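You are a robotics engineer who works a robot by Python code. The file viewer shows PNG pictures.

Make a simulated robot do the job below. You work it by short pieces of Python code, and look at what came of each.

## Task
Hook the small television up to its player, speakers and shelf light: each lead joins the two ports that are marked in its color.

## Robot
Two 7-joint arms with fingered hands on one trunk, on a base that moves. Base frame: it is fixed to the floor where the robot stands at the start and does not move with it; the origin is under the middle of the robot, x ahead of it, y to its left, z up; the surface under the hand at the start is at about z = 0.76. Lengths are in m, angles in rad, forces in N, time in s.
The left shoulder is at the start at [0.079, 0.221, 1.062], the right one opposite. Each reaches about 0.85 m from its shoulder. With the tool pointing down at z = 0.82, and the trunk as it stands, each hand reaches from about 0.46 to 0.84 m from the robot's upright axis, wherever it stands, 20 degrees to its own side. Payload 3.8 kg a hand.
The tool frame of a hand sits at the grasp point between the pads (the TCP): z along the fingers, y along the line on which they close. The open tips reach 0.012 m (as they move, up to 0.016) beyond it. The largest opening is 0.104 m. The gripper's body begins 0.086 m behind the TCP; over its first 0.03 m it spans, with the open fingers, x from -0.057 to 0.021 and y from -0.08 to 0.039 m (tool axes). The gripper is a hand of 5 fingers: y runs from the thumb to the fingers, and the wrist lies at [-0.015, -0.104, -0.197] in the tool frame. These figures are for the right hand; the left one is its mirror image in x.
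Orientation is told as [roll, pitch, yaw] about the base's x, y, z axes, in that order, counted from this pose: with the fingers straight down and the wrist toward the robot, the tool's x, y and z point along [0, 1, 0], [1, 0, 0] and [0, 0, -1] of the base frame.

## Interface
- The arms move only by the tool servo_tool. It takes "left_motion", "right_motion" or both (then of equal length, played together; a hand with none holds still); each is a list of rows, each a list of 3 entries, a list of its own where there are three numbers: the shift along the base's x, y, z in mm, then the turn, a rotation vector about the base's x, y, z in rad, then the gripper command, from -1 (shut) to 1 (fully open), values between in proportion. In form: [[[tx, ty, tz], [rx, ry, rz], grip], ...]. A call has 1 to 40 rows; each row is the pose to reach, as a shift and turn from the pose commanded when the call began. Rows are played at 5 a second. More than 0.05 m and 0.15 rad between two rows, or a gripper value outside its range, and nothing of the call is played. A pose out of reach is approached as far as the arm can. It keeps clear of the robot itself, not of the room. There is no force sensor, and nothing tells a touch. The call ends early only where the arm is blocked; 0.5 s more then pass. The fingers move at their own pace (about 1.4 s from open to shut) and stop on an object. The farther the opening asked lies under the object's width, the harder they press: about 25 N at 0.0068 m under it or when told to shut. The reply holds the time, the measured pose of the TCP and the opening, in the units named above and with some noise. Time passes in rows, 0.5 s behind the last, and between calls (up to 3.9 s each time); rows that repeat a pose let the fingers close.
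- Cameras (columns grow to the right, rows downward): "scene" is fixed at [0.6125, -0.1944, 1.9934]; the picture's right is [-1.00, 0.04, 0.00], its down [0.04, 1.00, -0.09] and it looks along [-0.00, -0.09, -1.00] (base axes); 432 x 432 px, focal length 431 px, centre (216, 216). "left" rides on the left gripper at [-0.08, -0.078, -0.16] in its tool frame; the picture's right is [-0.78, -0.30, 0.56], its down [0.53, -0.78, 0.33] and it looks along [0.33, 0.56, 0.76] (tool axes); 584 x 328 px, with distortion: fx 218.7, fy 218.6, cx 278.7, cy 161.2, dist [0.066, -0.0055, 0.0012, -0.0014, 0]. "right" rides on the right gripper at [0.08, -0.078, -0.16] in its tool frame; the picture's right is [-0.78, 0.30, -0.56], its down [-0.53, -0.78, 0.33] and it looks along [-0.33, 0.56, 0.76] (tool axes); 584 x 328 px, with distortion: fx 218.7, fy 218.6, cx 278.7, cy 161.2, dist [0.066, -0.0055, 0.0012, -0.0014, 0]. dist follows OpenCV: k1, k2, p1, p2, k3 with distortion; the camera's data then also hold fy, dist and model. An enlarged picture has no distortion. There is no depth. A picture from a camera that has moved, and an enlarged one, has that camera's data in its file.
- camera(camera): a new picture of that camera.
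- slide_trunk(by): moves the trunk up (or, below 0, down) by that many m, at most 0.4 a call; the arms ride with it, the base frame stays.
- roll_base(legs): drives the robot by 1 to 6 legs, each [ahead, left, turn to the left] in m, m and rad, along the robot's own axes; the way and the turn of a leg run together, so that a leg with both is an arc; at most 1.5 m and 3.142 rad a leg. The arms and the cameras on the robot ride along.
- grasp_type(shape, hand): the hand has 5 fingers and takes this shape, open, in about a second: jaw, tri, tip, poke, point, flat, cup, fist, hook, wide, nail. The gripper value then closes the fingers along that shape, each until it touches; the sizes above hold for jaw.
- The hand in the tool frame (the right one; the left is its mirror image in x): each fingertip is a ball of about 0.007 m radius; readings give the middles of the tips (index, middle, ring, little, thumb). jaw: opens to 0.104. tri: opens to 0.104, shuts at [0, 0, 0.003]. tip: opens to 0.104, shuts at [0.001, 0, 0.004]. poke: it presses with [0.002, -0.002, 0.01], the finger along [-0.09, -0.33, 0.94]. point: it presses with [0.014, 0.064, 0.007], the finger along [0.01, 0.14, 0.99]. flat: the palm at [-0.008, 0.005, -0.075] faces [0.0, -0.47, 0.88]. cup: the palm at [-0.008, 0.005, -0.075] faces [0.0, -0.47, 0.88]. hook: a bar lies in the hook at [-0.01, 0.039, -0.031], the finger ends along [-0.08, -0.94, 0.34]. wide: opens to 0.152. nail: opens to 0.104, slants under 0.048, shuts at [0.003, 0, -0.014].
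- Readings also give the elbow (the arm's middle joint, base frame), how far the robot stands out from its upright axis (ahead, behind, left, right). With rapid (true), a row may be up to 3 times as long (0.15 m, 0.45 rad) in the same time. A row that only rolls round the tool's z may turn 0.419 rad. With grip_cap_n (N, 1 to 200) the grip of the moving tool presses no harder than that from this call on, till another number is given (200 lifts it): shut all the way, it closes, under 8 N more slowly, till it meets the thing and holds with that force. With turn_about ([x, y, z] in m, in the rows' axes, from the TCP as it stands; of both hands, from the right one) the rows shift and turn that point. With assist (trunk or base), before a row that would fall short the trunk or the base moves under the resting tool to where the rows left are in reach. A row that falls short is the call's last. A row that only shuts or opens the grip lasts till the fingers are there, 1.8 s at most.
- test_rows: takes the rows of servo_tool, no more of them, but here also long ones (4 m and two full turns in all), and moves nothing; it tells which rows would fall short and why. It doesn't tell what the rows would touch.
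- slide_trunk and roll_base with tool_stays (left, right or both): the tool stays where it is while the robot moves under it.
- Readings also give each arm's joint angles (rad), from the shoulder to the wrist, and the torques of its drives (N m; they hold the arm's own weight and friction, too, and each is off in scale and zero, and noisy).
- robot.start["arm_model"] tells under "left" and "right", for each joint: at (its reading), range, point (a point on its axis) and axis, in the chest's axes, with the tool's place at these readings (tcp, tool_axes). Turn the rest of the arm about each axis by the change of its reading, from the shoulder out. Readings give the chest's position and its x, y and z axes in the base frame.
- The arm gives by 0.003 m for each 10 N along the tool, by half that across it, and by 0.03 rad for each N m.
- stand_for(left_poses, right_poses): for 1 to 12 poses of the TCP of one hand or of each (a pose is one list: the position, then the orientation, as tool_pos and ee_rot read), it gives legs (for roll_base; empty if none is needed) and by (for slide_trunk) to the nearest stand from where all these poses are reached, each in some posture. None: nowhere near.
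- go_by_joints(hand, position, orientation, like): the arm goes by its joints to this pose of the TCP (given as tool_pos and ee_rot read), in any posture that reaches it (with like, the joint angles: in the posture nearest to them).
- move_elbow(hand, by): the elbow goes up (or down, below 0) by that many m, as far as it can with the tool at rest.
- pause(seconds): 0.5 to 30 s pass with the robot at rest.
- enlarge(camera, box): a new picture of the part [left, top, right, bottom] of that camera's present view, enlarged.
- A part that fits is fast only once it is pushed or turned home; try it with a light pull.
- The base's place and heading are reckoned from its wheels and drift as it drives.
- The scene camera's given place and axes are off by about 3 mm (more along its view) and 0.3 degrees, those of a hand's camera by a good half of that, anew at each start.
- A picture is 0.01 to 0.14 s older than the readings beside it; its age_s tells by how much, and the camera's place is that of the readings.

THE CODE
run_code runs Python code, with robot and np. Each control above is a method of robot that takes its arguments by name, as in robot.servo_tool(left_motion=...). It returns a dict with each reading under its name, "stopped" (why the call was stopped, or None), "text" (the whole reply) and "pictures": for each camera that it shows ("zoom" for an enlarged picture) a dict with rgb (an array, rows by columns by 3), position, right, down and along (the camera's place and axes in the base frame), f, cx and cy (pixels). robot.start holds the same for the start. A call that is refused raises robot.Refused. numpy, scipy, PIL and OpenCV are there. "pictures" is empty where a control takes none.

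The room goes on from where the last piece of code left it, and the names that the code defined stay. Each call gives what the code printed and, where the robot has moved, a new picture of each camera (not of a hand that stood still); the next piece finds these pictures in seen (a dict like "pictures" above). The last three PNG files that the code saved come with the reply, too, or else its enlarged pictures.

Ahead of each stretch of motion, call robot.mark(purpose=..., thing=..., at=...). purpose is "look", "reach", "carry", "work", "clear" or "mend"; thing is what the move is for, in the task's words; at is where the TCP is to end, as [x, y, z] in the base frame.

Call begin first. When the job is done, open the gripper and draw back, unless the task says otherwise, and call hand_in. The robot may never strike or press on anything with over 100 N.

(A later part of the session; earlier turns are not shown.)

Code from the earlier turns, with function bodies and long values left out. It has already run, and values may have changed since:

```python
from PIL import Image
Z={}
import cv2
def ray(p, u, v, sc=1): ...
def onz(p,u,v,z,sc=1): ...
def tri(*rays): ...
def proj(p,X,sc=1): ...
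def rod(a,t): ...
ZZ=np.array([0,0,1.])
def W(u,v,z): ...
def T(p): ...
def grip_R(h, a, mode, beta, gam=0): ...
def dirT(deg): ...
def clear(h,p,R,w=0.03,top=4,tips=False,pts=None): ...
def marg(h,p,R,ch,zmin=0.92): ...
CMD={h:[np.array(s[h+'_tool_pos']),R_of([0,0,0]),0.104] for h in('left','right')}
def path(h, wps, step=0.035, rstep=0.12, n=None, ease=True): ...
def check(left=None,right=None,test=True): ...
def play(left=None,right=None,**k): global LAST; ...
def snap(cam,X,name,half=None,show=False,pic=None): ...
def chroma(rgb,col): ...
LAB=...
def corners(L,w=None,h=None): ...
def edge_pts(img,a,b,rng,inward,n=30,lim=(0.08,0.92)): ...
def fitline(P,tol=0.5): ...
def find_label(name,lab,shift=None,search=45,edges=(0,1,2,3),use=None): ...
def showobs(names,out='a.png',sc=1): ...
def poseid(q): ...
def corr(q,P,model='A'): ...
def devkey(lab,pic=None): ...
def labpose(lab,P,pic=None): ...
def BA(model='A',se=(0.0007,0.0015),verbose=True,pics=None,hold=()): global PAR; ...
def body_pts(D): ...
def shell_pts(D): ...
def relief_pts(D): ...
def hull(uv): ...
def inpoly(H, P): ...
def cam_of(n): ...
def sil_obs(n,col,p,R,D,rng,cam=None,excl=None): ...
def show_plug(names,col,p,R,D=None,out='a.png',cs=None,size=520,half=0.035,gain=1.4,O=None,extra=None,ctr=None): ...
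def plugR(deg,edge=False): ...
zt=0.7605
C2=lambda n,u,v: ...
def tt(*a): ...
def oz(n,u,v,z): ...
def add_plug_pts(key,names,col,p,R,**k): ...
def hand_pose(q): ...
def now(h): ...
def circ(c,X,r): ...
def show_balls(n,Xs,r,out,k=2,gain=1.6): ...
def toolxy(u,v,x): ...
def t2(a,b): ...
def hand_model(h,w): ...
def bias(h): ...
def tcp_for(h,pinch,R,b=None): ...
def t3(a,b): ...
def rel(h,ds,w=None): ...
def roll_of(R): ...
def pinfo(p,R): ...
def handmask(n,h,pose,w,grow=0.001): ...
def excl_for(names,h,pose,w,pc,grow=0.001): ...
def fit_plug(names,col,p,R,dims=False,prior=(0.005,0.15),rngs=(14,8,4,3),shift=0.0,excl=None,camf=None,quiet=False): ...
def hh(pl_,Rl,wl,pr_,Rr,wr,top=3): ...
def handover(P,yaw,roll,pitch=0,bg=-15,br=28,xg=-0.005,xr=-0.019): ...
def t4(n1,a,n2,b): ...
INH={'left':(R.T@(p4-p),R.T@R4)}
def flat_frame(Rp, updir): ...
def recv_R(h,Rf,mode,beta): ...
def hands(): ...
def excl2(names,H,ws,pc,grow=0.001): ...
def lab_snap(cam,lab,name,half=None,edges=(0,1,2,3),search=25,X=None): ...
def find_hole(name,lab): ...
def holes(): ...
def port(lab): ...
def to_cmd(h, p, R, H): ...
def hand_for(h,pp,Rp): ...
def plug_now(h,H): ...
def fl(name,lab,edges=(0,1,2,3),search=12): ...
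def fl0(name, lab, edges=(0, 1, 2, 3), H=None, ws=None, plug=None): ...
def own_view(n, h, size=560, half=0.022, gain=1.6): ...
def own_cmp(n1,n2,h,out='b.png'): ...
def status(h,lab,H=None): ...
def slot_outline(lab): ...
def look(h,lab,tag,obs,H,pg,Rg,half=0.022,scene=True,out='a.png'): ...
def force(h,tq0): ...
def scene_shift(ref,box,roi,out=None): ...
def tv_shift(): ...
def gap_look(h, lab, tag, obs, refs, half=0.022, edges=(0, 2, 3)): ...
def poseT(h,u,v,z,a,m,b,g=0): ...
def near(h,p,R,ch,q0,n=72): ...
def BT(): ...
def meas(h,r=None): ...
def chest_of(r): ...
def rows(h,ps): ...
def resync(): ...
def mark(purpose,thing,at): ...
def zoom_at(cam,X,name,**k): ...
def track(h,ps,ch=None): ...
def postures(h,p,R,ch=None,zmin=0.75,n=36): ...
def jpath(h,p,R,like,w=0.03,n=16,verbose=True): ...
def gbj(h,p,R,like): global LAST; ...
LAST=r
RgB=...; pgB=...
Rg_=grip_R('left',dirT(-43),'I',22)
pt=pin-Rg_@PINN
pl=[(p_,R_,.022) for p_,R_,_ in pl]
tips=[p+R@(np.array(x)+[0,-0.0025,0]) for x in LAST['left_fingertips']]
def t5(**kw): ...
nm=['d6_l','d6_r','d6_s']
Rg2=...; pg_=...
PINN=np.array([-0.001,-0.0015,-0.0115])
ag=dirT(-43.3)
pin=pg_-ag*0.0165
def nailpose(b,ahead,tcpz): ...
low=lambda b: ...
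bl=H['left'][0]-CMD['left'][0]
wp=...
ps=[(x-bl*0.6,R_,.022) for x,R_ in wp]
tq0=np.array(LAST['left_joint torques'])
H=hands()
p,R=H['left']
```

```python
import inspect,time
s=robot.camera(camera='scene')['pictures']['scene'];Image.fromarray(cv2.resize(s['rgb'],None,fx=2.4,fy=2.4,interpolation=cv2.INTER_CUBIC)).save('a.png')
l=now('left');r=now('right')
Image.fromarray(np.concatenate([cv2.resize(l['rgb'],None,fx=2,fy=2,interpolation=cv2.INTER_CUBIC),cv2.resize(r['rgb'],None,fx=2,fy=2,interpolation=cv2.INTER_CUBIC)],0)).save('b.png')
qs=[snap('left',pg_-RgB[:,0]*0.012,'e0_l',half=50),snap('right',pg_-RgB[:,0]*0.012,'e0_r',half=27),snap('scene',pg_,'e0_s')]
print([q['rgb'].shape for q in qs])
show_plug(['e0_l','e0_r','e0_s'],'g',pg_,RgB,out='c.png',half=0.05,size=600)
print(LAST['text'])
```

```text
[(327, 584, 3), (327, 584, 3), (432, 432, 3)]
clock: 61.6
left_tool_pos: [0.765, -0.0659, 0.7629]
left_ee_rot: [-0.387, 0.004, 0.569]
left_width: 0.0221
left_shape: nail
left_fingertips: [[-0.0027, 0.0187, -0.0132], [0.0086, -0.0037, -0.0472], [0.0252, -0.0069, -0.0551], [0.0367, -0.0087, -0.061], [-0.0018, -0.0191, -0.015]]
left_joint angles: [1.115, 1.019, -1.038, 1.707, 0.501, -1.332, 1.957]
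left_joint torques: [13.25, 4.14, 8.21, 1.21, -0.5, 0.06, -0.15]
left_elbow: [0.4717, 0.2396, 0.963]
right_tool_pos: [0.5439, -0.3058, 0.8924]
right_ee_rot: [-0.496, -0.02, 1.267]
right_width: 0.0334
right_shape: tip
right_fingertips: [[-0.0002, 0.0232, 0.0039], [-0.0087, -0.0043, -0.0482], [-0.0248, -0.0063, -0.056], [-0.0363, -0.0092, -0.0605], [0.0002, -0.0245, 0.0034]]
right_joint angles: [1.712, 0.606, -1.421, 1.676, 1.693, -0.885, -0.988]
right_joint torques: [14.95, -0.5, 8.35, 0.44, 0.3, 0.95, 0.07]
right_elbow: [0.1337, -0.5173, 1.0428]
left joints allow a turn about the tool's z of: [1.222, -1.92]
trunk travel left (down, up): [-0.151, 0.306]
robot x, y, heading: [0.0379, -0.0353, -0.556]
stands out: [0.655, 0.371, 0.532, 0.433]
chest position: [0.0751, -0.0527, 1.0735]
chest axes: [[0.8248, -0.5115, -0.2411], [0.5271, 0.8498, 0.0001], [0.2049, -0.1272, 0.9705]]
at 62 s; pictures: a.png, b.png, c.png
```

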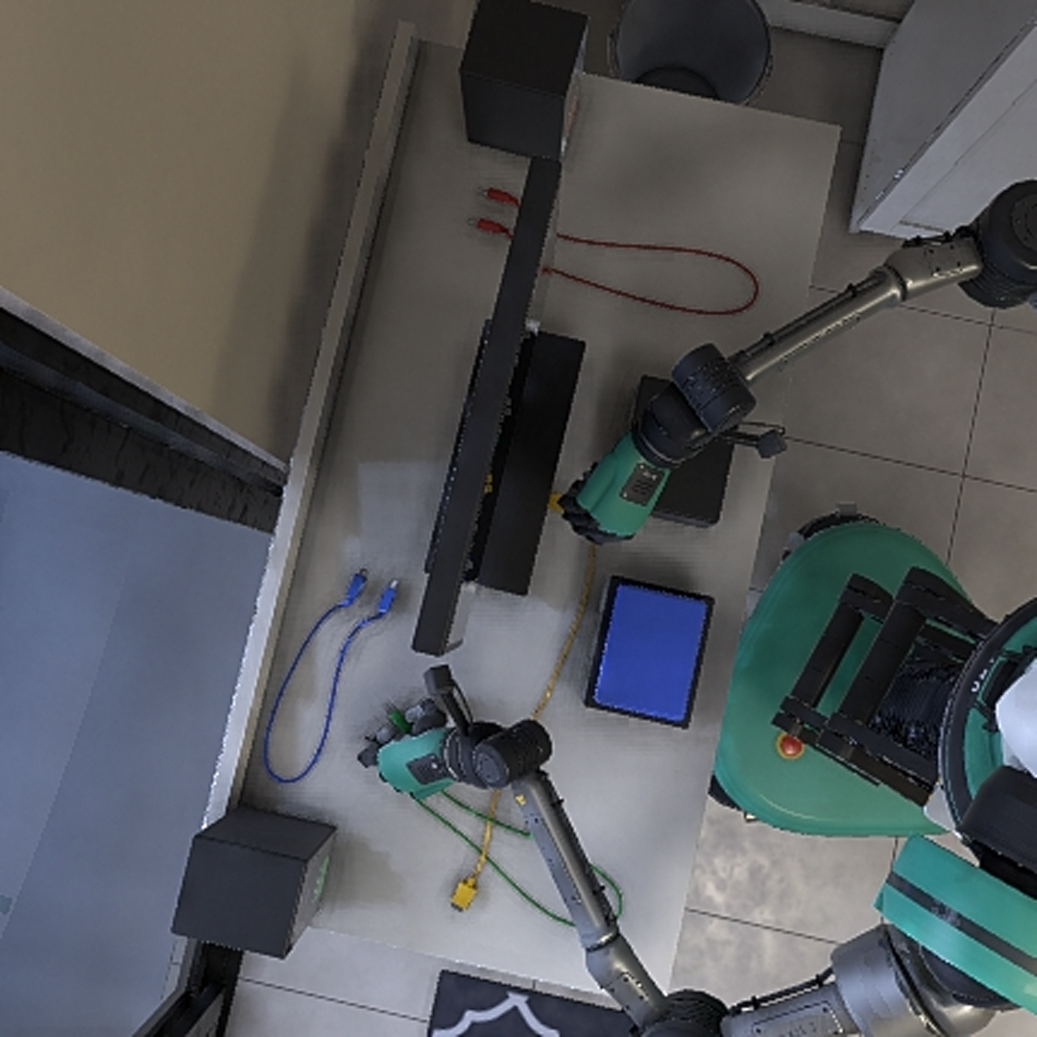

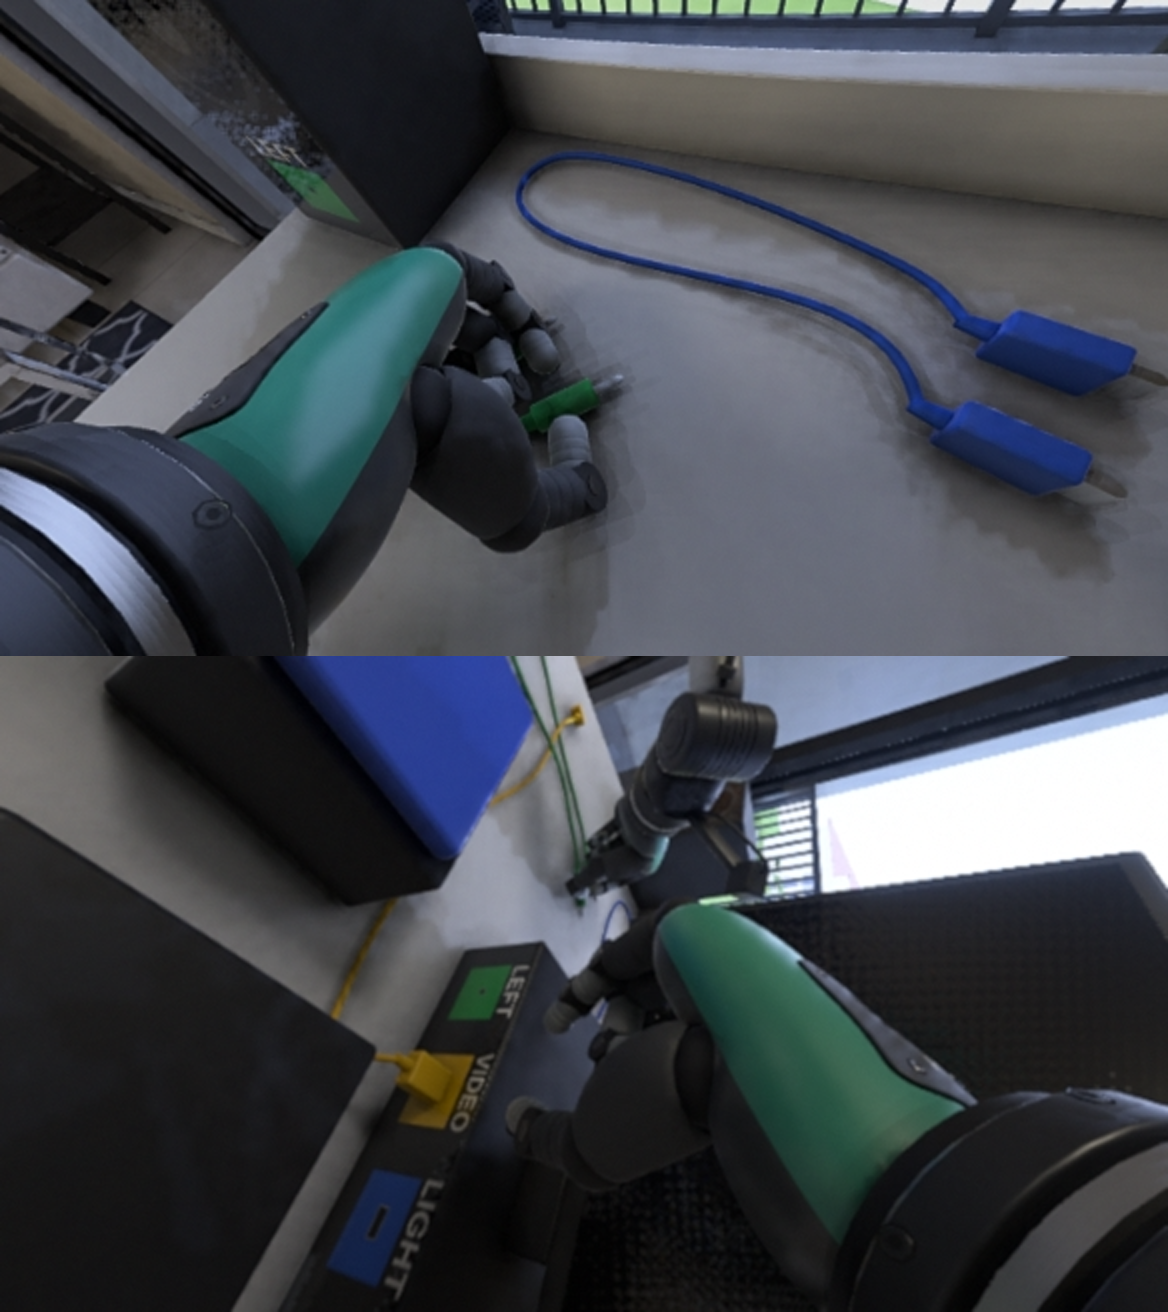

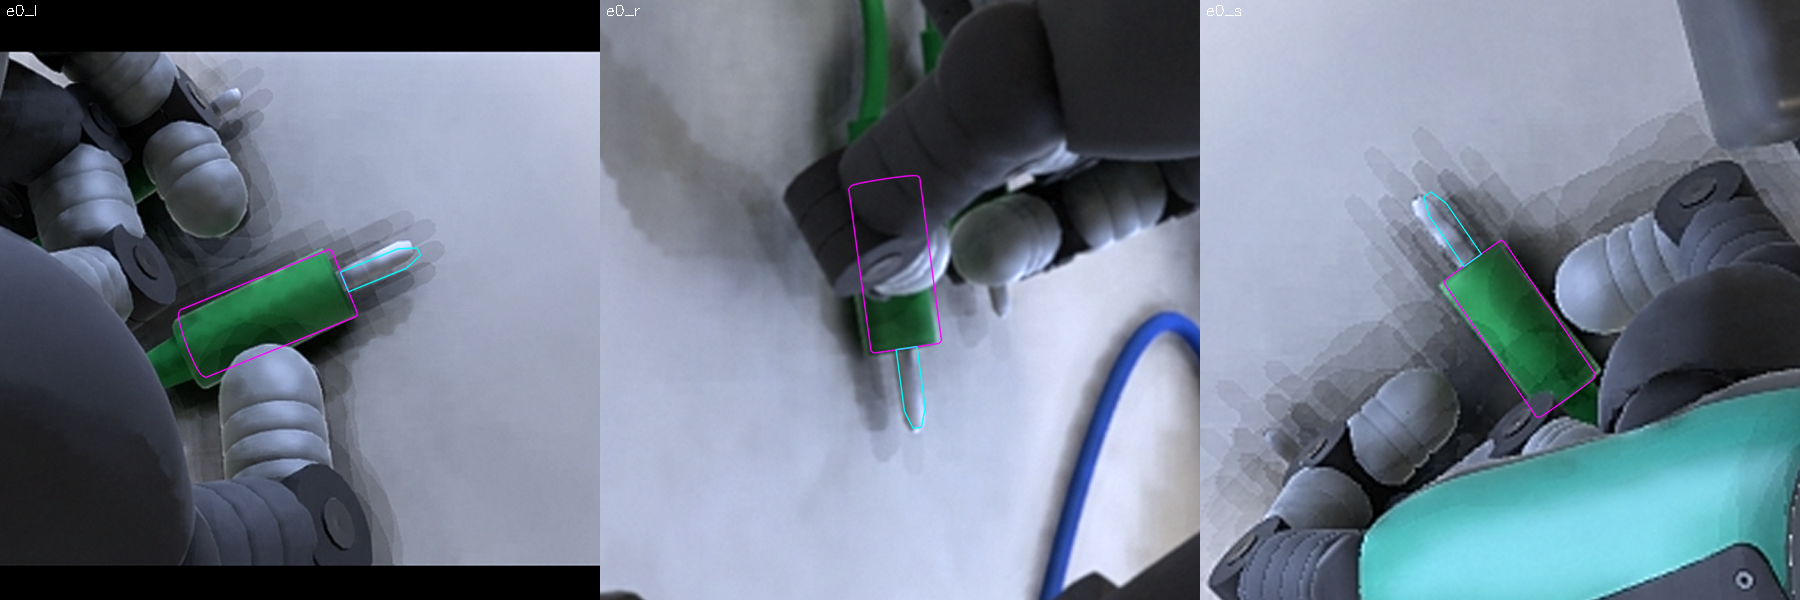

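```python
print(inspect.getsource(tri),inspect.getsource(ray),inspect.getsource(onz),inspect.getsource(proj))
for n,X,half in(('left',pg_+W(-0.008,0.025,0.008),45),('right',pg_+W(-0.008,0.025,0.008),27),('scene',pg_+W(-0.008,0.025,0.008),36)):
    snap(n,X,'e1_'+n[0],half=half)
ims=[]
def crop(n,X,half,size=700,gain=1.5,grid=True):
    c=cam_of(n);u,v=proj(c,X)[0];hp=half*c['f']/((X-c['position'])@c['along']);k=size/(2*hp)
    M=np.array([[k,0,-k*(u-hp)+0.5*k-0.5],[0,k,-k*(v-hp)+0.5*k-0.5]]);im=cv2.warpAffine(np.clip(Z[n]['rgb'].astype(float)*gain,0,255).astype(np.uint8),M,(size,size),flags=cv2.INTER_CUBIC)
    back=lambda x,y:np.array([(x+0.5)/k+u-hp,(y+0.5)/k+v-hp])
    fw=lambda X3:(proj(c,X3)-[u-hp,v-hp])*k-0.5
    return im,back,fw
CR={}
for n,o in(('e1_l','a.png'),('e1_r','b.png'),('e1_s','c.png')):
    CR[n]=crop(n,pg_+W(-0.008,0.02,0.008),0.05,size=900)
    im=CR[n][0].copy()
    p,R=hand_pose(Z['e1_l'])
    for f in (0,4):
        X=p+R@np.array(LAST['left_fingertips'][f]);cv2.polylines(im,[np.round(CR[n][2](circ(cam_of(n),X,0.007))*8).astype(np.int32)],True,(255,0,255),1,cv2.LINE_AA,3)
    Image.fromarray(im).save(o)
print(T(p),[T(p+R@np.array(LAST['left_fingertips'][f])) for f in (0,4)])
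```

```text
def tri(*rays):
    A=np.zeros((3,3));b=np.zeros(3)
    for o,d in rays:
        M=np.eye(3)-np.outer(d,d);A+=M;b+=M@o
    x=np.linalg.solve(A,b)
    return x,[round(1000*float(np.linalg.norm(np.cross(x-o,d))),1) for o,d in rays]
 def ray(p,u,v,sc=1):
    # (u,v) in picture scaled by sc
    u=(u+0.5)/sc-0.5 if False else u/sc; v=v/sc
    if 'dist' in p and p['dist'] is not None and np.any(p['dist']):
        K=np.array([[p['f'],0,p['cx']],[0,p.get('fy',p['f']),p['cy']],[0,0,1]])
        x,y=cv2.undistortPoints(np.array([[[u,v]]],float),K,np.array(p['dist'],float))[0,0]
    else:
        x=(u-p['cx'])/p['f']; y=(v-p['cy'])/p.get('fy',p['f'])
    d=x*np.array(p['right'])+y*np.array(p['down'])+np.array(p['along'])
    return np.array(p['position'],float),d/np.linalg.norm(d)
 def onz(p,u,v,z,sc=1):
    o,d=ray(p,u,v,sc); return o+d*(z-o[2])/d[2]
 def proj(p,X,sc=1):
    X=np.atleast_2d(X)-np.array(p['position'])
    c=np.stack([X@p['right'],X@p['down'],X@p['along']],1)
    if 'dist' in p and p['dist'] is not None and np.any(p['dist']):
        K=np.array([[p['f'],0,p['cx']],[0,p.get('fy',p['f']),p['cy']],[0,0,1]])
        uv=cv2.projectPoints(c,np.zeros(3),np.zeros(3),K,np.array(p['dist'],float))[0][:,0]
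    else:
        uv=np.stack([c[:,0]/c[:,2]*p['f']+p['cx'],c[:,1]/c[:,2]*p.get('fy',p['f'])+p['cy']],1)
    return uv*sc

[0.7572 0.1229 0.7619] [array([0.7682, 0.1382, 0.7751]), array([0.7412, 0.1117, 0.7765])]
at 62 s; pictures: a.png, b.png, c.png
```

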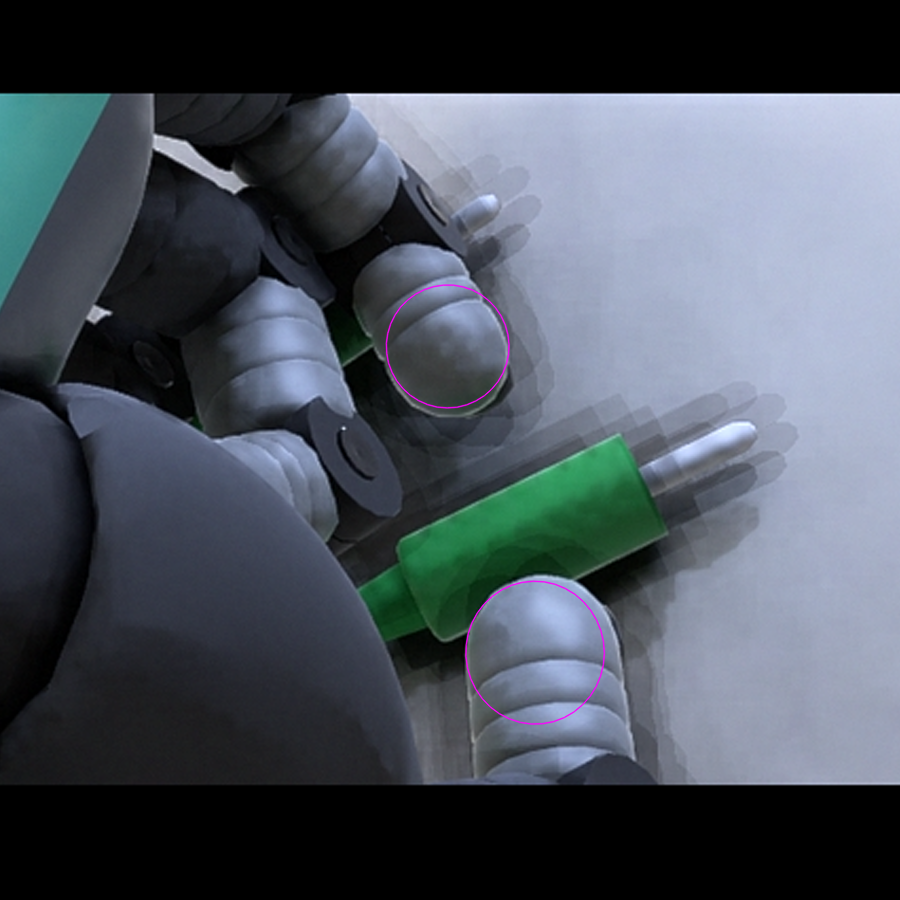

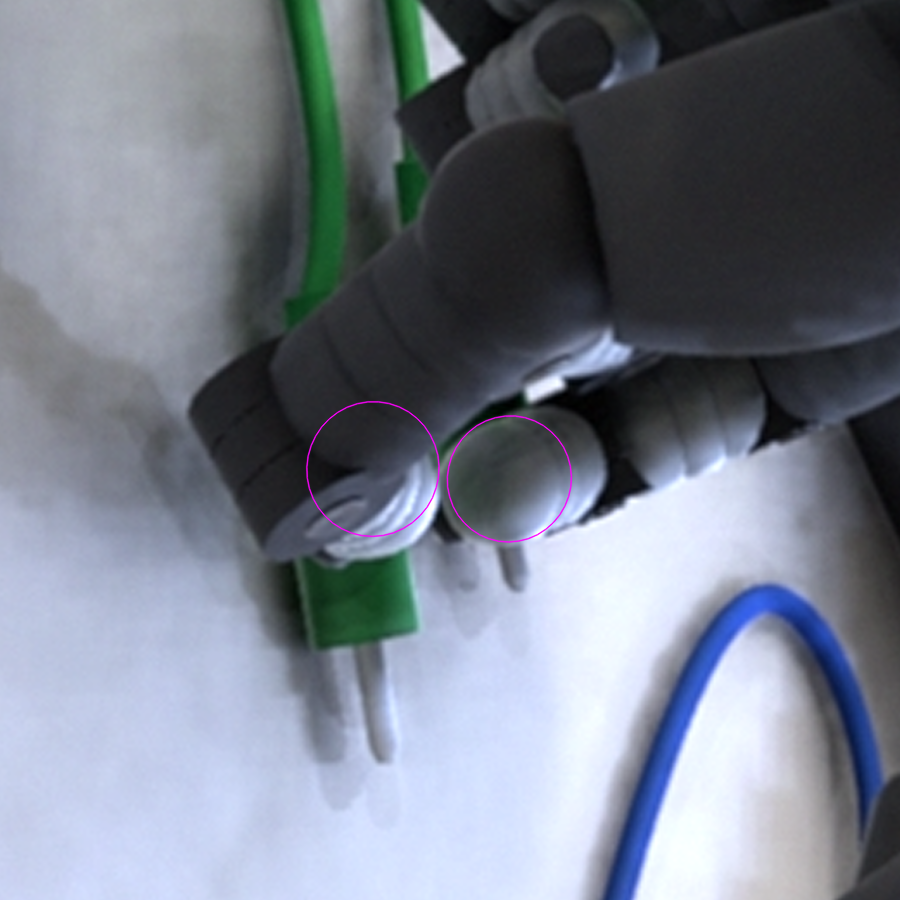

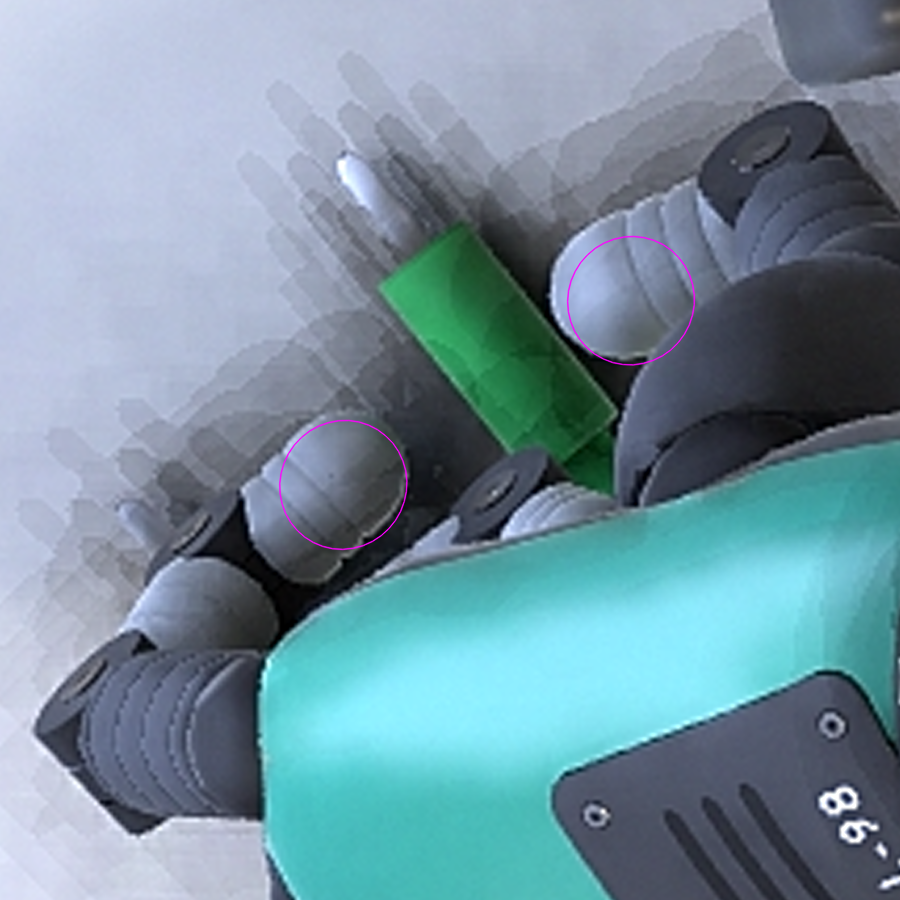

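```python
def tri3(d): return tri(*[ray(cam_of(n),*CR[n][1](*xy)) for n,xy in d.items()])
X,e=tri3({'e1_l':(499,202),'e1_r':(517,592),'e1_s':(122,503)});print('A tip',T(X),e);Atip=X
X,e=tri3({'e1_l':(757,430),'e1_r':(384,765),'e1_s':(343,155)});print('B tip',T(X),e);Btip=X
X,e=tri3({'e1_l':(447,353),'e1_r':(507,480),'e1_s':(345,478)});print('index ball',T(X),e);ib=X
X,e=tri3({'e1_l':(540,648),'e1_s':(617,295)});print('thumb ball',T(X),e);tb=X
X,e=tri3({'e1_l':(433,207),'e1_s':(190,533)});print('index DIP face',T(X),e);idip=X
print('A strain relief rear',T(onz(cam_of('e1_r'),*CR['e1_r'][1](412,162),zt+0.006)))
print('A green patch',T(onz(cam_of('e1_l'),*CR['e1_l'][1](350,345),zt+0.006)))
p,R=hand_pose(Z['e1_l'])
for k,X in(('Atip',Atip),('Btip',Btip),('ib',ib),('tb',tb),('idip',idip)):
    d=X-p;print(k,'tool',np.round(1000*R.T@d,1),'along/left/h',np.round(1000*np.array([d@ag,d@np.cross(ZZ,ag),X[2]-zt]),1))
```

```text
A tip [0.7929 0.1471 0.7639] [0.7, 0.3, 0.4]
B tip [0.777  0.1044 0.7639] [0.5, 0.2, 0.3]
index ball [0.7678 0.1376 0.7752] [0.4, 0.1, 0.4]
thumb ball [0.7426 0.1119 0.7743] [0.5, 0.5]
index DIP face [0.7827 0.1467 0.7788] [0.7, 0.7]
A strain relief rear [0.7439 0.1663 0.7665]
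A green patch [0.7665 0.1539 0.7665]
Atip tool [-9.4 42.1  1.6] along/left/h [ 9.4 42.2  3.4]
Btip tool [-25.9   0.2   8.4] along/left/h [27.1  0.1  3.4]
ib tool [ -2.8  18.  -13.2] along/left/h [-2.3 18.  14.7]
tb tool [ -1.7 -18.  -12.6] along/left/h [ -3.1 -18.   13.8]
idip tool [ -8.4  34.9 -14.9] along/left/h [ 2.2 34.9 18.3]
at 62 s; pictures: none, as the robot has not moved
```

```python
p0,R0=hand_pose(Z['e1_l'])
Bmid=Btip-ag*(0.0133+0.0125)   # 12.5 mm behind B's front
for adeg,lean in((-43.3,22),(-65,22),(-68,18),(-68,15),(-72,15),(-72,18)):
    a_=dirT(adeg);R_=grip_R('left',a_,'I',lean);bc=np.array([-0.0022,0,-0.013])
    c=Bmid.copy();c[2]=zt+0.007;p_=c-R_@bc
    dip=p_+R_@np.array([-0.002,0.036,-0.015])
    aA=dirT(-22);seg=np.array([Atip-aA*s for s in np.linspace(0,0.041,42)]);rad=np.where(np.arange(42)>13,0.006,0.00175)
    fing=np.array([p_+R_@np.array([-0.002,y,-0.014]) for y in np.linspace(0.018,0.036,8)]+[p_+R_@np.array([-0.003,0.036+0.02*t,-0.015-0.017*t]) for t in np.linspace(0,1,6)])
    d=(np.linalg.norm(fing[:,None]-seg[None],axis=2)-0.0075-rad[None]).min()
    print(adeg,lean,T(p_),'A clear',round(d*1000,1),[x for x in clear('left',p_,R_,0.022,5) if x[1]!='table'][:3],'marg',round(marg('left',p_,R_,chest_of(LAST)),2))
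```

```text
-43.3 22 [0.7603 0.1201 0.7546] A clear -7.1 [(11, 'screen', 'cam'), (71, 'lens', 'wrist'), (77, 'light', 'wrist')] marg 0.8
-65 22 [0.7594 0.1195 0.7546] A clear 1.3 [(33, 'screen', 'cam'), (73, 'Lspk', 'palm'), (102, 'lens', 'wrist')] marg 0.83
-68 18 [0.759  0.1203 0.7545] A clear 2.8 [(25, 'screen', 'cam'), (72, 'Lspk', 'palm'), (106, 'lens', 'wrist')] marg 0.86
-68 15 [0.7587 0.1209 0.7544] A clear 2.9 [(17, 'screen', 'cam'), (74, 'Lspk', 'palm'), (104, 'lens', 'wrist')] marg 0.87
-72 15 [0.7586 0.1209 0.7544] A clear 5.0 [(21, 'screen', 'cam'), (70, 'Lspk', 'palm'), (110, 'lens', 'wrist')] marg 0.87
-72 18 [0.7588 0.1202 0.7545] A clear 5.0 [(30, 'screen', 'cam'), (69, 'Lspk', 'palm'), (113, 'lens', 'wrist')] marg 0.86
at 62 s; pictures: none, as the robot has not moved
```

```python
H={'left':(p0,R0)}
ag2=dirT(-69);R1=grip_R('left',ag2,'I',16);bc=np.array([-0.0022,0,-0.013])
def at_h(R_,h_):
    c=Bmid.copy();c[2]=zt+h_;return to_cmd('left',c-R_@bc,R_,H)
Rm=grip_R('left',dirT(-57),'I',19)
wps=[(*at_h(Rm,0.016),0.023),(*at_h(R1,0.014),0.023),(*at_h(R1,0.0065),0.023)]
ps=path('left',wps,step=0.005,rstep=0.13)
print(len(ps));check(left=ps)
tq0=np.array(LAST['left_joint torques'])
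mark('reach','green plug',wps[-1][0])
play(left=ps)
print(force('left',tq0),LAST['left_fingertips'])
for n,half in(('left',50),('right',27),('scene',36)): snap(n,Bmid,'e2_'+n[0],half=half)
p,R=hand_pose(Z['e2_l']);print('balls',[T(p+R@np.array(LAST['left_fingertips'][f])) for f in (0,4)])
for n,o in(('e2_l','a.png'),('e2_r','b.png'),('e2_s','c.png')):
    CR[n]=crop(n,Bmid,0.045,size=700);im=CR[n][0].copy()
    for f in (0,4):
        X=p+R@np.array(LAST['left_fingertips'][f]);cv2.polylines(im,[np.round(CR[n][2](circ(cam_of(n),X,0.007))*8).astype(np.int32)],True,(255,0,255),1,cv2.LINE_AA,3)
    Image.fromarray(im).save(o)
```

```text
7
left 7 rows; min clear ((-6, 'table', 'index'), 6)
every row is in reach
left fingertips at the last pose, as now bent (base frame): [[0.783, -0.064, 0.768], [0.759, -0.047, 0.796], [0.754, -0.03, 0.8], [0.75, -0.017, 0.803], [0.746, -0.069, 0.769]]
left T [0.7585 0.1204 0.7539] err mm [-0.2  0.6  0.2] rot [-0.379  0.006  0.563] w 0.022 q [ 1.16  1.1  -1.09  1.66  0.7  -1.04  1.45] elb [0.39 0.37 0.98]
(array([-0.9,  0.2,  0.7]), array([-0.42,  0.25,  0.55,  0.34, -0.08,  0.38,  0.1 ])) [[-0.0028, 0.0186, -0.0126], [0.0086, -0.0037, -0.0472], [0.0252, -0.0069, -0.0551], [0.0367, -0.0087, -0.061], [-0.0018, -0.0191, -0.015]]
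balls [array([0.7769, 0.1284, 0.7671]), array([0.7411, 0.1165, 0.769 ])]
at 64 s; pictures: scene, left, a.png, b.png, c.png
```

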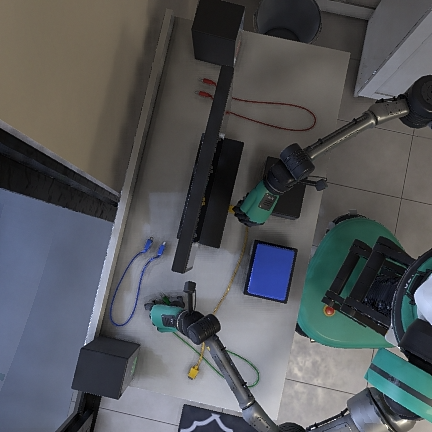

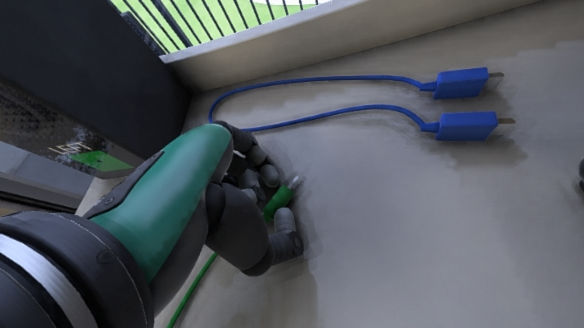

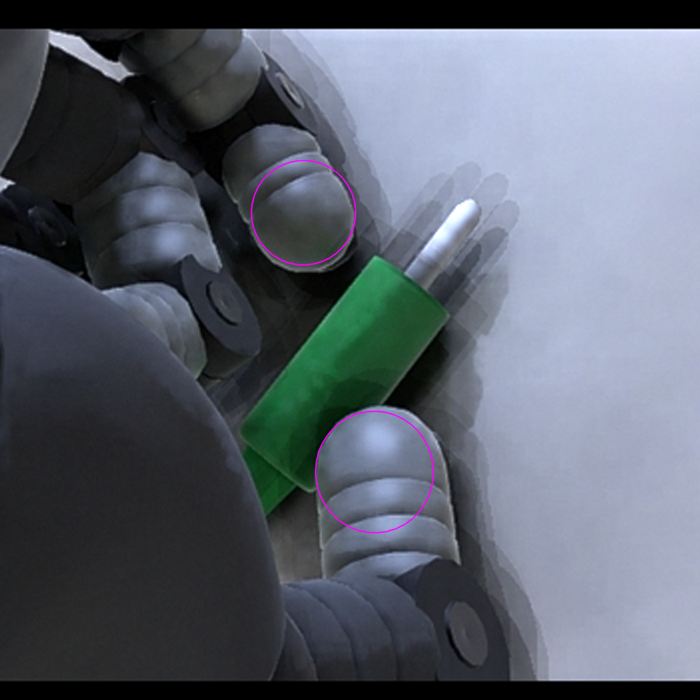

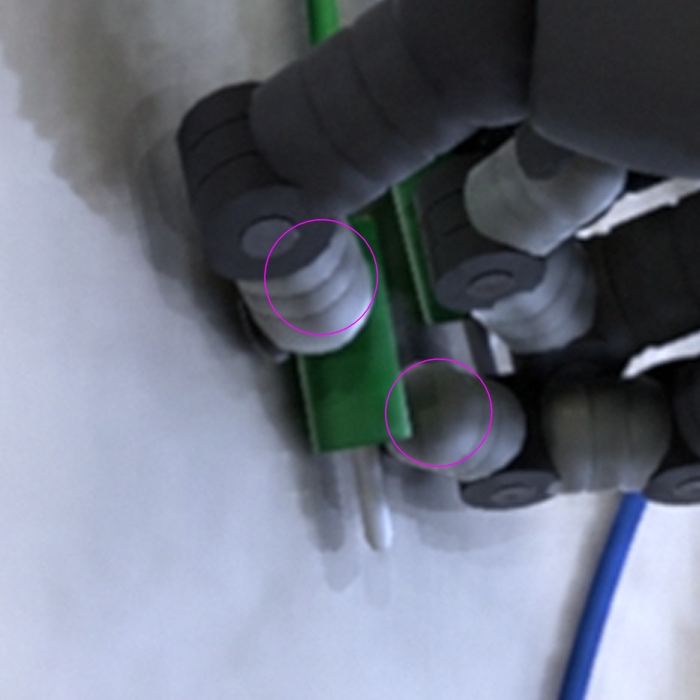

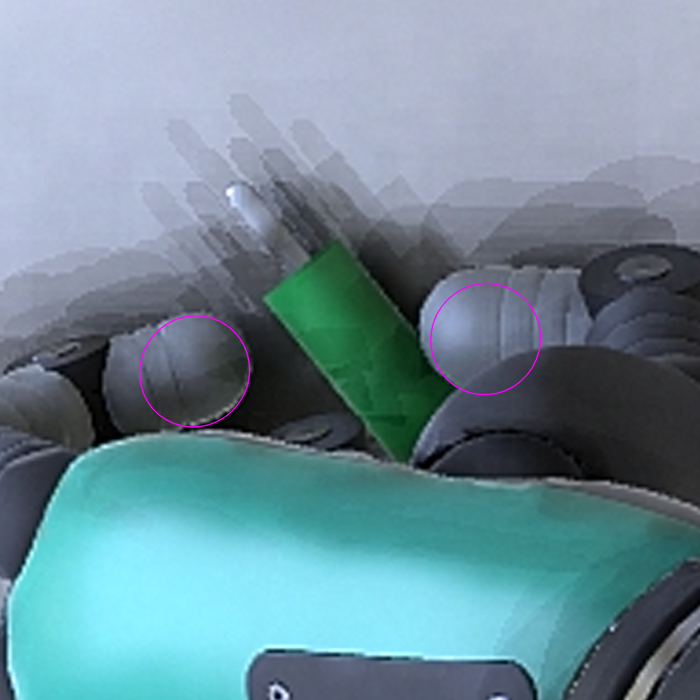

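```python
tq1=np.array(LAST['left_joint torques'])
play(left=rel('left',[[0,0,-2.5]]))
print(force('left',tq1),force('left',tq0)[0],LAST['left_fingertips'])
f=force('left',tq1)[0]
```

```text
left T [0.7584 0.1206 0.7534] err mm [-0.4  0.7  2.2] rot [-0.379  0.001  0.561] w 0.0225 q [ 1.15  1.1  -1.09  1.66  0.69 -1.04  1.46] elb [0.39 0.36 0.98]
(array([-2.7,  1.5, -2.1]), array([-2.44,  0.66, -1.34, -0.28,  0.39, -0.39, -0.03])) [-3.6  1.7 -1.4] [[-0.0028, 0.0186, -0.0126], [0.0086, -0.0037, -0.0472], [0.0252, -0.0069, -0.0551], [0.0367, -0.0087, -0.061], [-0.0018, -0.0191, -0.015]]
at 65 s; pictures: scene
```

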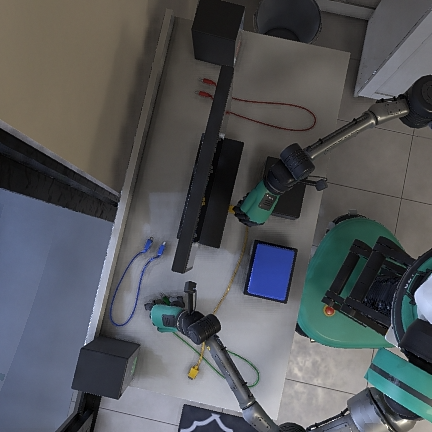

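```python
play(left=rel('left',[[0,0,0]],0.0),grip_cap_n=5)
print(LAST['left_fingertips'])
snap('left',Bmid,'e3_l',half=50)
w_=LAST['left_width']
if w_>0.006:
    mark('carry','green plug',CMD['left'][0]+ZZ*0.024)
    play(left=rel('left',[[0,0,8],[0,0,16],[0,0,24]],0.0))
print(LAST['left_fingertips'])
p,R=hand_pose(now('left'));pc=p+R@bc
for n,half in(('left',50),('right',27),('scene',36)): snap(n,pc,'e4_'+n[0],half=half)
ims=[]
for n in('e3_l','e4_l','e4_r','e4_s'):
    CR[n]=crop(n,pc if n!='e3_l' else Bmid,0.04,size=560);ims.append(CR[n][0])
Image.fromarray(np.concatenate([np.concatenate(ims[:2],1),np.concatenate(ims[2:],1)],0)).save('a.png')
```

```text
left T [0.7586 0.1207 0.7535] err mm [-0.2  0.8  2.3] rot [-0.379  0.001  0.561] w 0.0113 q [ 1.15  1.1  -1.09  1.66  0.69 -1.04  1.46] elb [0.39 0.37 0.98]
[[-0.0034, 0.0105, -0.0128], [0.0093, -0.0024, -0.0469], [0.0252, -0.0069, -0.0551], [0.0367, -0.0087, -0.061], [-0.0027, -0.0148, -0.0146]]
left T [0.7571 0.1198 0.7752] err mm [-1.6 -0.1 -0. ] rot [-0.378  0.005  0.562] w 0.0079 q [ 1.18  1.11 -1.06  1.69  0.73 -1.09  1.43] elb [0.39 0.37 0.98]
[[-0.0031, 0.0098, -0.0132], [0.009, -0.0027, -0.0539], [0.0261, -0.0064, -0.0617], [0.0353, -0.0065, -0.0666], [-0.0019, -0.013, -0.0147]]
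at 67 s; pictures: scene, left, a.png
```

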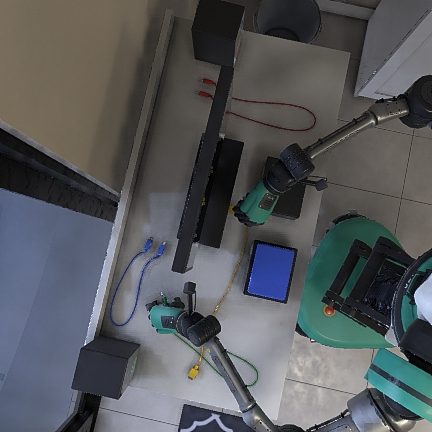

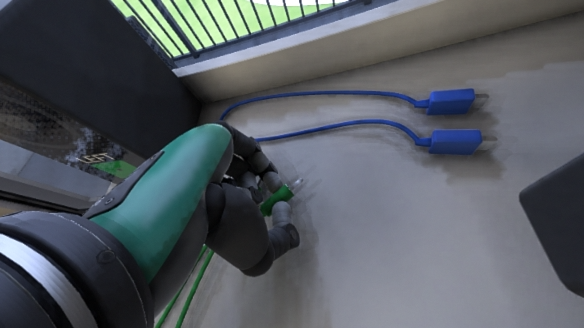

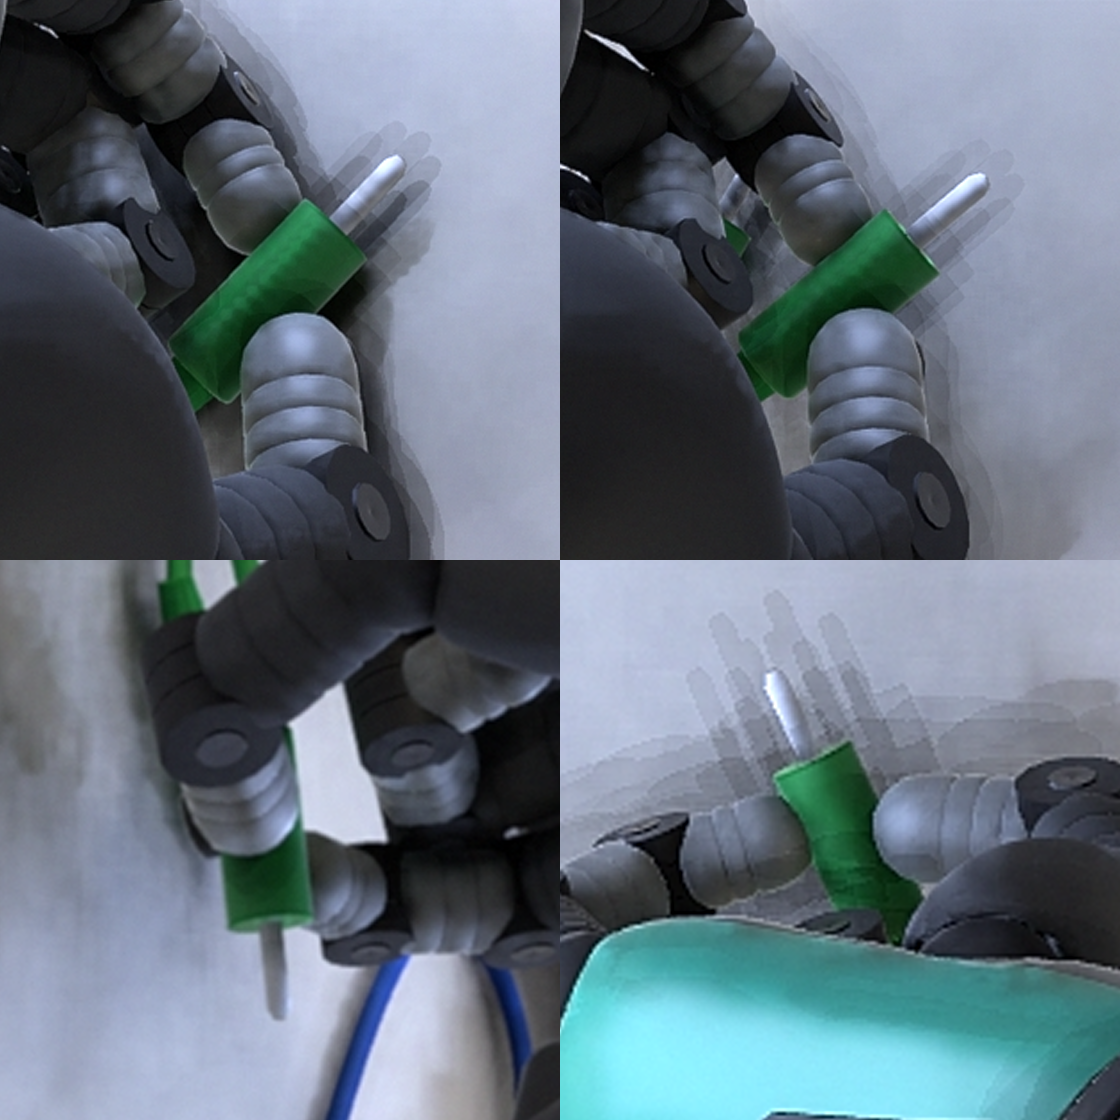

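```python
def fit_inhand(h,col,tag,p_guess,R_guess,cams=('left','right','scene'),w=None,prior=(0.005,0.25),rngs=(20,12,6,4,3),out='a.png',shift=0.001):
    pc=p_guess-R_guess[:,0]*0.012;nm=[]
    for n in cams:
        snap(n,pc,tag+'_'+n[0],half={h:50,'scene':36}.get(n,27));nm.append(tag+'_'+n[0])
    ph,Rh=hand_pose(Z[tag+'_'+h[0]])
    tips=[ph+Rh@np.array(LAST[h+'_fingertips'][f]) for f in (0,4)]
    E={}
    for n in nm:
        c=cam_of(n);uv=proj(c,np.array(tips));rr=np.array([0.0085*c['f']/((t-c['position'])@c['along']) for t in tips])
        E[n]=(lambda x,uv=uv,rr=rr:bool((np.linalg.norm(uv-x,axis=1)<rr).any()))
    sh=[0.0 if n.endswith(h[0]) else shift for n in nm]
    p,R,D=fit_plug(nm,col,p_guess,R_guess,prior=prior,rngs=rngs,shift=sh,excl=E)
    show_plug(nm,col,p,R,cs=fit_plug.cs,O=fit_plug.O,half=0.028,size=560,out=out)
    INH[h]=(Rh.T@(p-ph),Rh.T@R);print(pinfo(p,R),'| in hand front mm',np.round(1000*INH[h][0],1),'axis',np.round(INH[h][1][:,0],3))
    return p,R,(ph,Rh)
play(left=rel('left',[[0,0,0],[0,0,0]],0.0),grip_cap_n=25)
print(LAST['left_fingertips'])
p,R=hand_pose(now('left'));pc=p+R@bc
pg,Rg,Hl=fit_inhand('left','g','e5',pc+dirT(-58)*0.0125,plugR(-58))
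```

```text
left T [0.7574 0.1199 0.7757] err mm [-1.3 -0.   0.5] rot [-0.378  0.006  0.564] w 0.0063 q [ 1.18  1.11 -1.06  1.69  0.73 -1.09  1.43] elb [0.39 0.37 0.99]
[[-0.0036, 0.0083, -0.0137], [0.0089, -0.0029, -0.0581], [0.025, -0.0045, -0.064], [0.0368, -0.0055, -0.0705], [-0.0016, -0.0128, -0.0157]]
fit {'e5_l': (36, 0.14), 'e5_r': (20, 0.11), 'e5_s': (27, 0.13)} shifts [-0.    0.   -0.28  0.77 -1.07 -0.42] sd mm [0.11 0.43 0.91] deg [8.3 0.9 0.7]
front [0.7617 0.1103 0.7888] yaw -63.2 pitch 6.2 roll 4.0 | in hand front mm [-14.3  -1.4 -10.4] axis [-0.981  0.102  0.167]
at 67 s; pictures: scene, a.png
```

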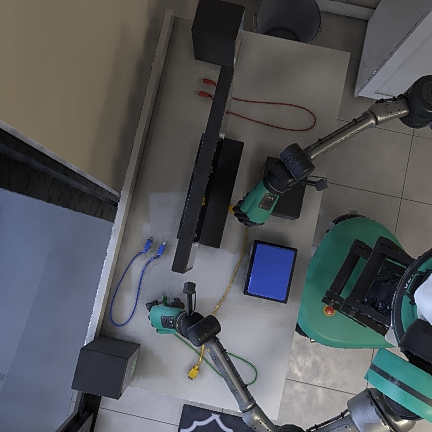

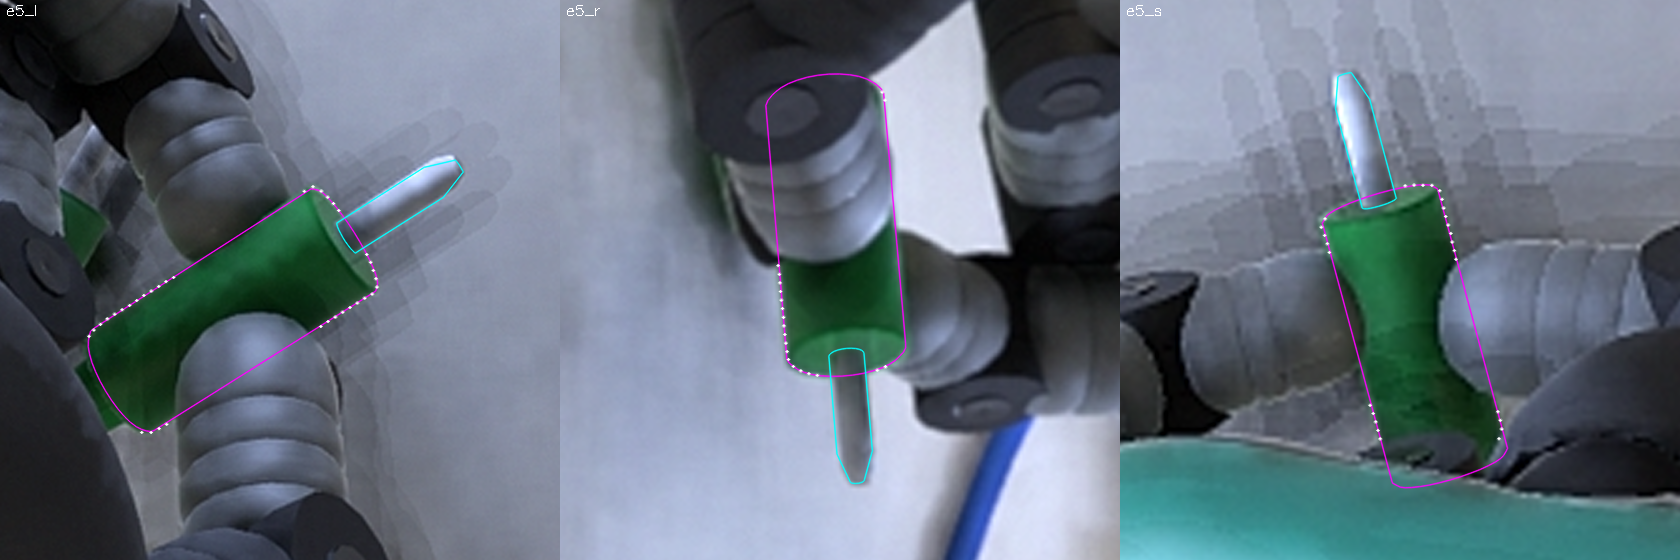

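```python
def axisR(a):
    a=a/np.linalg.norm(a);l=np.cross(ZZ,a);l/=np.linalg.norm(l);return np.array([a,l,np.cross(a,l)]).T
# re-zero the roll of the round plug frame so that tool y is level when the plug frame is level
ph,Rh=Hl;ax=INH['left'][1][:,0];ly=np.array([0,1.,0]);ly-=ax*(ly@ax);ly/=np.linalg.norm(ly)
INH['left']=(INH['left'][0],np.array([ax,ly,np.cross(ax,ly)]).T);print(INH['left'][1])
H={'left':Hl}
Pp,ap=port('spkL');print(T(Pp),LAB['spkL'])
def cmd_plug(h,pp,Rp,H): return to_cmd(h,*hand_for(h,pp,Rp),H)
def pitched(deg,pit,roll=0): return plugR(deg)@rod(np.array([0,1.,0]),-np.radians(pit))@rod(np.array([1.,0,0]),np.radians(roll))
wl=[(*cmd_plug('left',W(0.755,0.135,0.835),pitched(-58,6),H),0.0),
    (*cmd_plug('left',W(0.742,0.24,0.855),pitched(-42,4),H),0.0),
    (*cmd_plug('left',W(0.738,0.315,0.818),pitched(-27,2),H),0.0),
    (*cmd_plug('left',Pp-ap*0.033+ZZ*0.006,pitched(-0.5,0),H),0.0)]
ps=path('left',wl);check(left=ps);o=track('left',ps)
for x in o:print(x)
pf,Rf=hand_for('left',Pp,plugR(-0.5));print(clear('left',pf,Rf,0.012,4))
A_,nm_=hand_model('left',0.012);d_=(A_[:,:3]-INH['left'][0])@ax+A_[:,3];print({k:round(1000*max(d for d,n in zip(d_,nm_) if n==k),1) for k in set(nm_)})
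```

```text
[[-0.9807  0.1001 -0.168 ]
 [ 0.1015  0.9948  0.    ]
 [ 0.1671 -0.017  -0.9858]]
[0.8018 0.3046 0.7993] {'c': array([0.8525, 0.0956, 0.7973]), 'yaw': np.float64(-0.46565934707239004), 'col': 'g'}
left 13 rows; min clear ((25, 'screen', 'cam'), 0)
every row is in reach
left fingertips at the last pose, as now bent (base frame): [[0.813, 0.12, 0.807], [0.79, 0.117, 0.849], [0.773, 0.121, 0.852], [0.761, 0.124, 0.856], [0.803, 0.102, 0.809]]
left track: unreachable [] min margin 0.23 max jump 0.19 min clear (25, 'screen', 'cam') end elbow [0.4  0.34 0.96] q [ 1.05  0.98 -0.68  1.38  0.47 -1.78  1.91]
(np.float64(0.79), np.float64(0.11), (25, 'screen', 'cam'), array([0.39, 0.37, 1.  ]))
(np.float64(0.76), np.float64(0.06), (35, 'screen', 'cam'), array([0.38, 0.38, 1.01]))
(np.float64(0.73), np.float64(0.08), (49, 'screen', 'cam'), array([0.38, 0.39, 1.01]))
(np.float64(0.7), np.float64(0.14), (43, 'Lspk', 'mid'), array([0.37, 0.39, 1.  ]))
(np.float64(0.65), np.float64(0.19), (32, 'Lspk', 'index'), array([0.35, 0.4 , 1.  ]))
(np.float64(0.61), np.float64(0.17), (38, 'Lspk', 'index'), array([0.34, 0.41, 1.  ]))
(np.float64(0.66), np.float64(0.14), (46, 'Lspk', 'index'), array([0.33, 0.42, 1.02]))
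(np.float64(0.64), np.float64(0.07), (45, 'table', 'index'), array([0.33, 0.42, 1.01]))
(np.float64(0.51), np.float64(0.12), (40, 'table', 'index'), array([0.35, 0.4 , 0.99]))
(np.float64(0.41), np.float64(0.11), (37, 'table', 'index'), array([0.36, 0.39, 0.97]))
(np.float64(0.31), np.float64(0.11), (34, 'table', 'index'), array([0.37, 0.37, 0.95]))
(np.float64(0.27), np.float64(0.11), (33, 'table', 'index'), array([0.38, 0.36, 0.95]))
(np.float64(0.23), np.float64(0.11), (33, 'Lspk', 'index'), array([0.4 , 0.34, 0.96]))
[(-1, 'Lspk', 'index'), (26, 'table', 'index'), (114, 'rim', 'index'), (139, 'screen', 'wrist')]
{'index': np.float64(-1.4), 'itip': np.float64(-1.8), 'little': np.float64(-50.4), 'wrist': np.float64(-18.5), 'ring': np.float64(-33.2), 'thumb': np.float64(-4.1), 'palm': np.float64(-1.5), 'ttip': np.float64(-5.0), 'mid': np.float64(-15.1), 'cam': np.float64(53.3)}
at 67 s; pictures: scene
```

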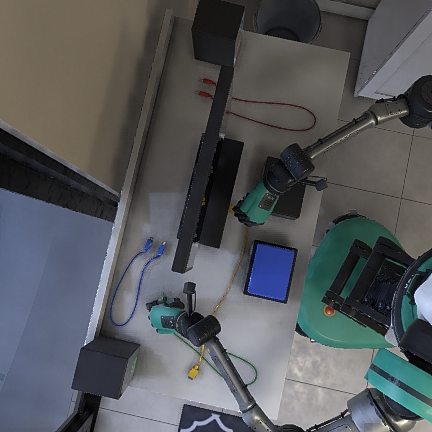

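```python
pe=cmd_plug('left',Pp+ap*0.008,pitched(-0.5,-3),H);print('end margin',marg('left',*pe,chest_of(LAST)))
ps=path('left',wl,step=0.03,rstep=0.11)
mark('carry','green plug to left speaker',wl[-1][0])
play(left=ps)
H=hands();pg,Rg=plug_now('left',H)
pg,Rg,Hl=fit_inhand('left','g','e6',pg,Rg,prior=(0.003,0.15),rngs=(12,6,4,3))
snap('left',LAB['spkL']['c'],'e6_L',half=60);snap('right',LAB['spkL']['c'],'e6_R');snap('scene',LAB['spkL']['c'],'e6_S')
Image.fromarray(np.concatenate([np.clip(Z[n]['rgb']*1.5,0,255).astype(np.uint8) for n in('e6_L','e6_R')],1)).save('b.png')
q=robot.enlarge(camera='scene',box=[110,300,290,432])['pictures']['zoom'];Image.fromarray(cv2.resize(q['rgb'],None,fx=2,fy=2)).save('c.png')
```

```text
end margin 0.5273388764923164
left T [0.7562 0.3065 0.793 ] err mm [0.  0.1 0. ] rot [-0.123 -0.353  0.566] w 0.0049 q [ 1.26  1.08 -1.02  1.39  0.67 -1.71  2.02] elb [0.4  0.36 0.99]
fit {'e6_l': (38, 0.12), 'e6_r': (20, 0.2), 'e6_s': (14, 0.2)} shifts [-0.   -0.   -0.44 -0.45 -0.83  0.64] sd mm [0.16 0.46 0.93] deg [7.2 1.7 0.9]
front [0.7702 0.3048 0.8042] yaw -0.2 pitch 1.5 roll 1.9 | in hand front mm [-15.2  -1.3  -9.8] axis [-0.984  0.108  0.14 ]
at 71 s; pictures: scene, left, a.png, b.png, c.png
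```

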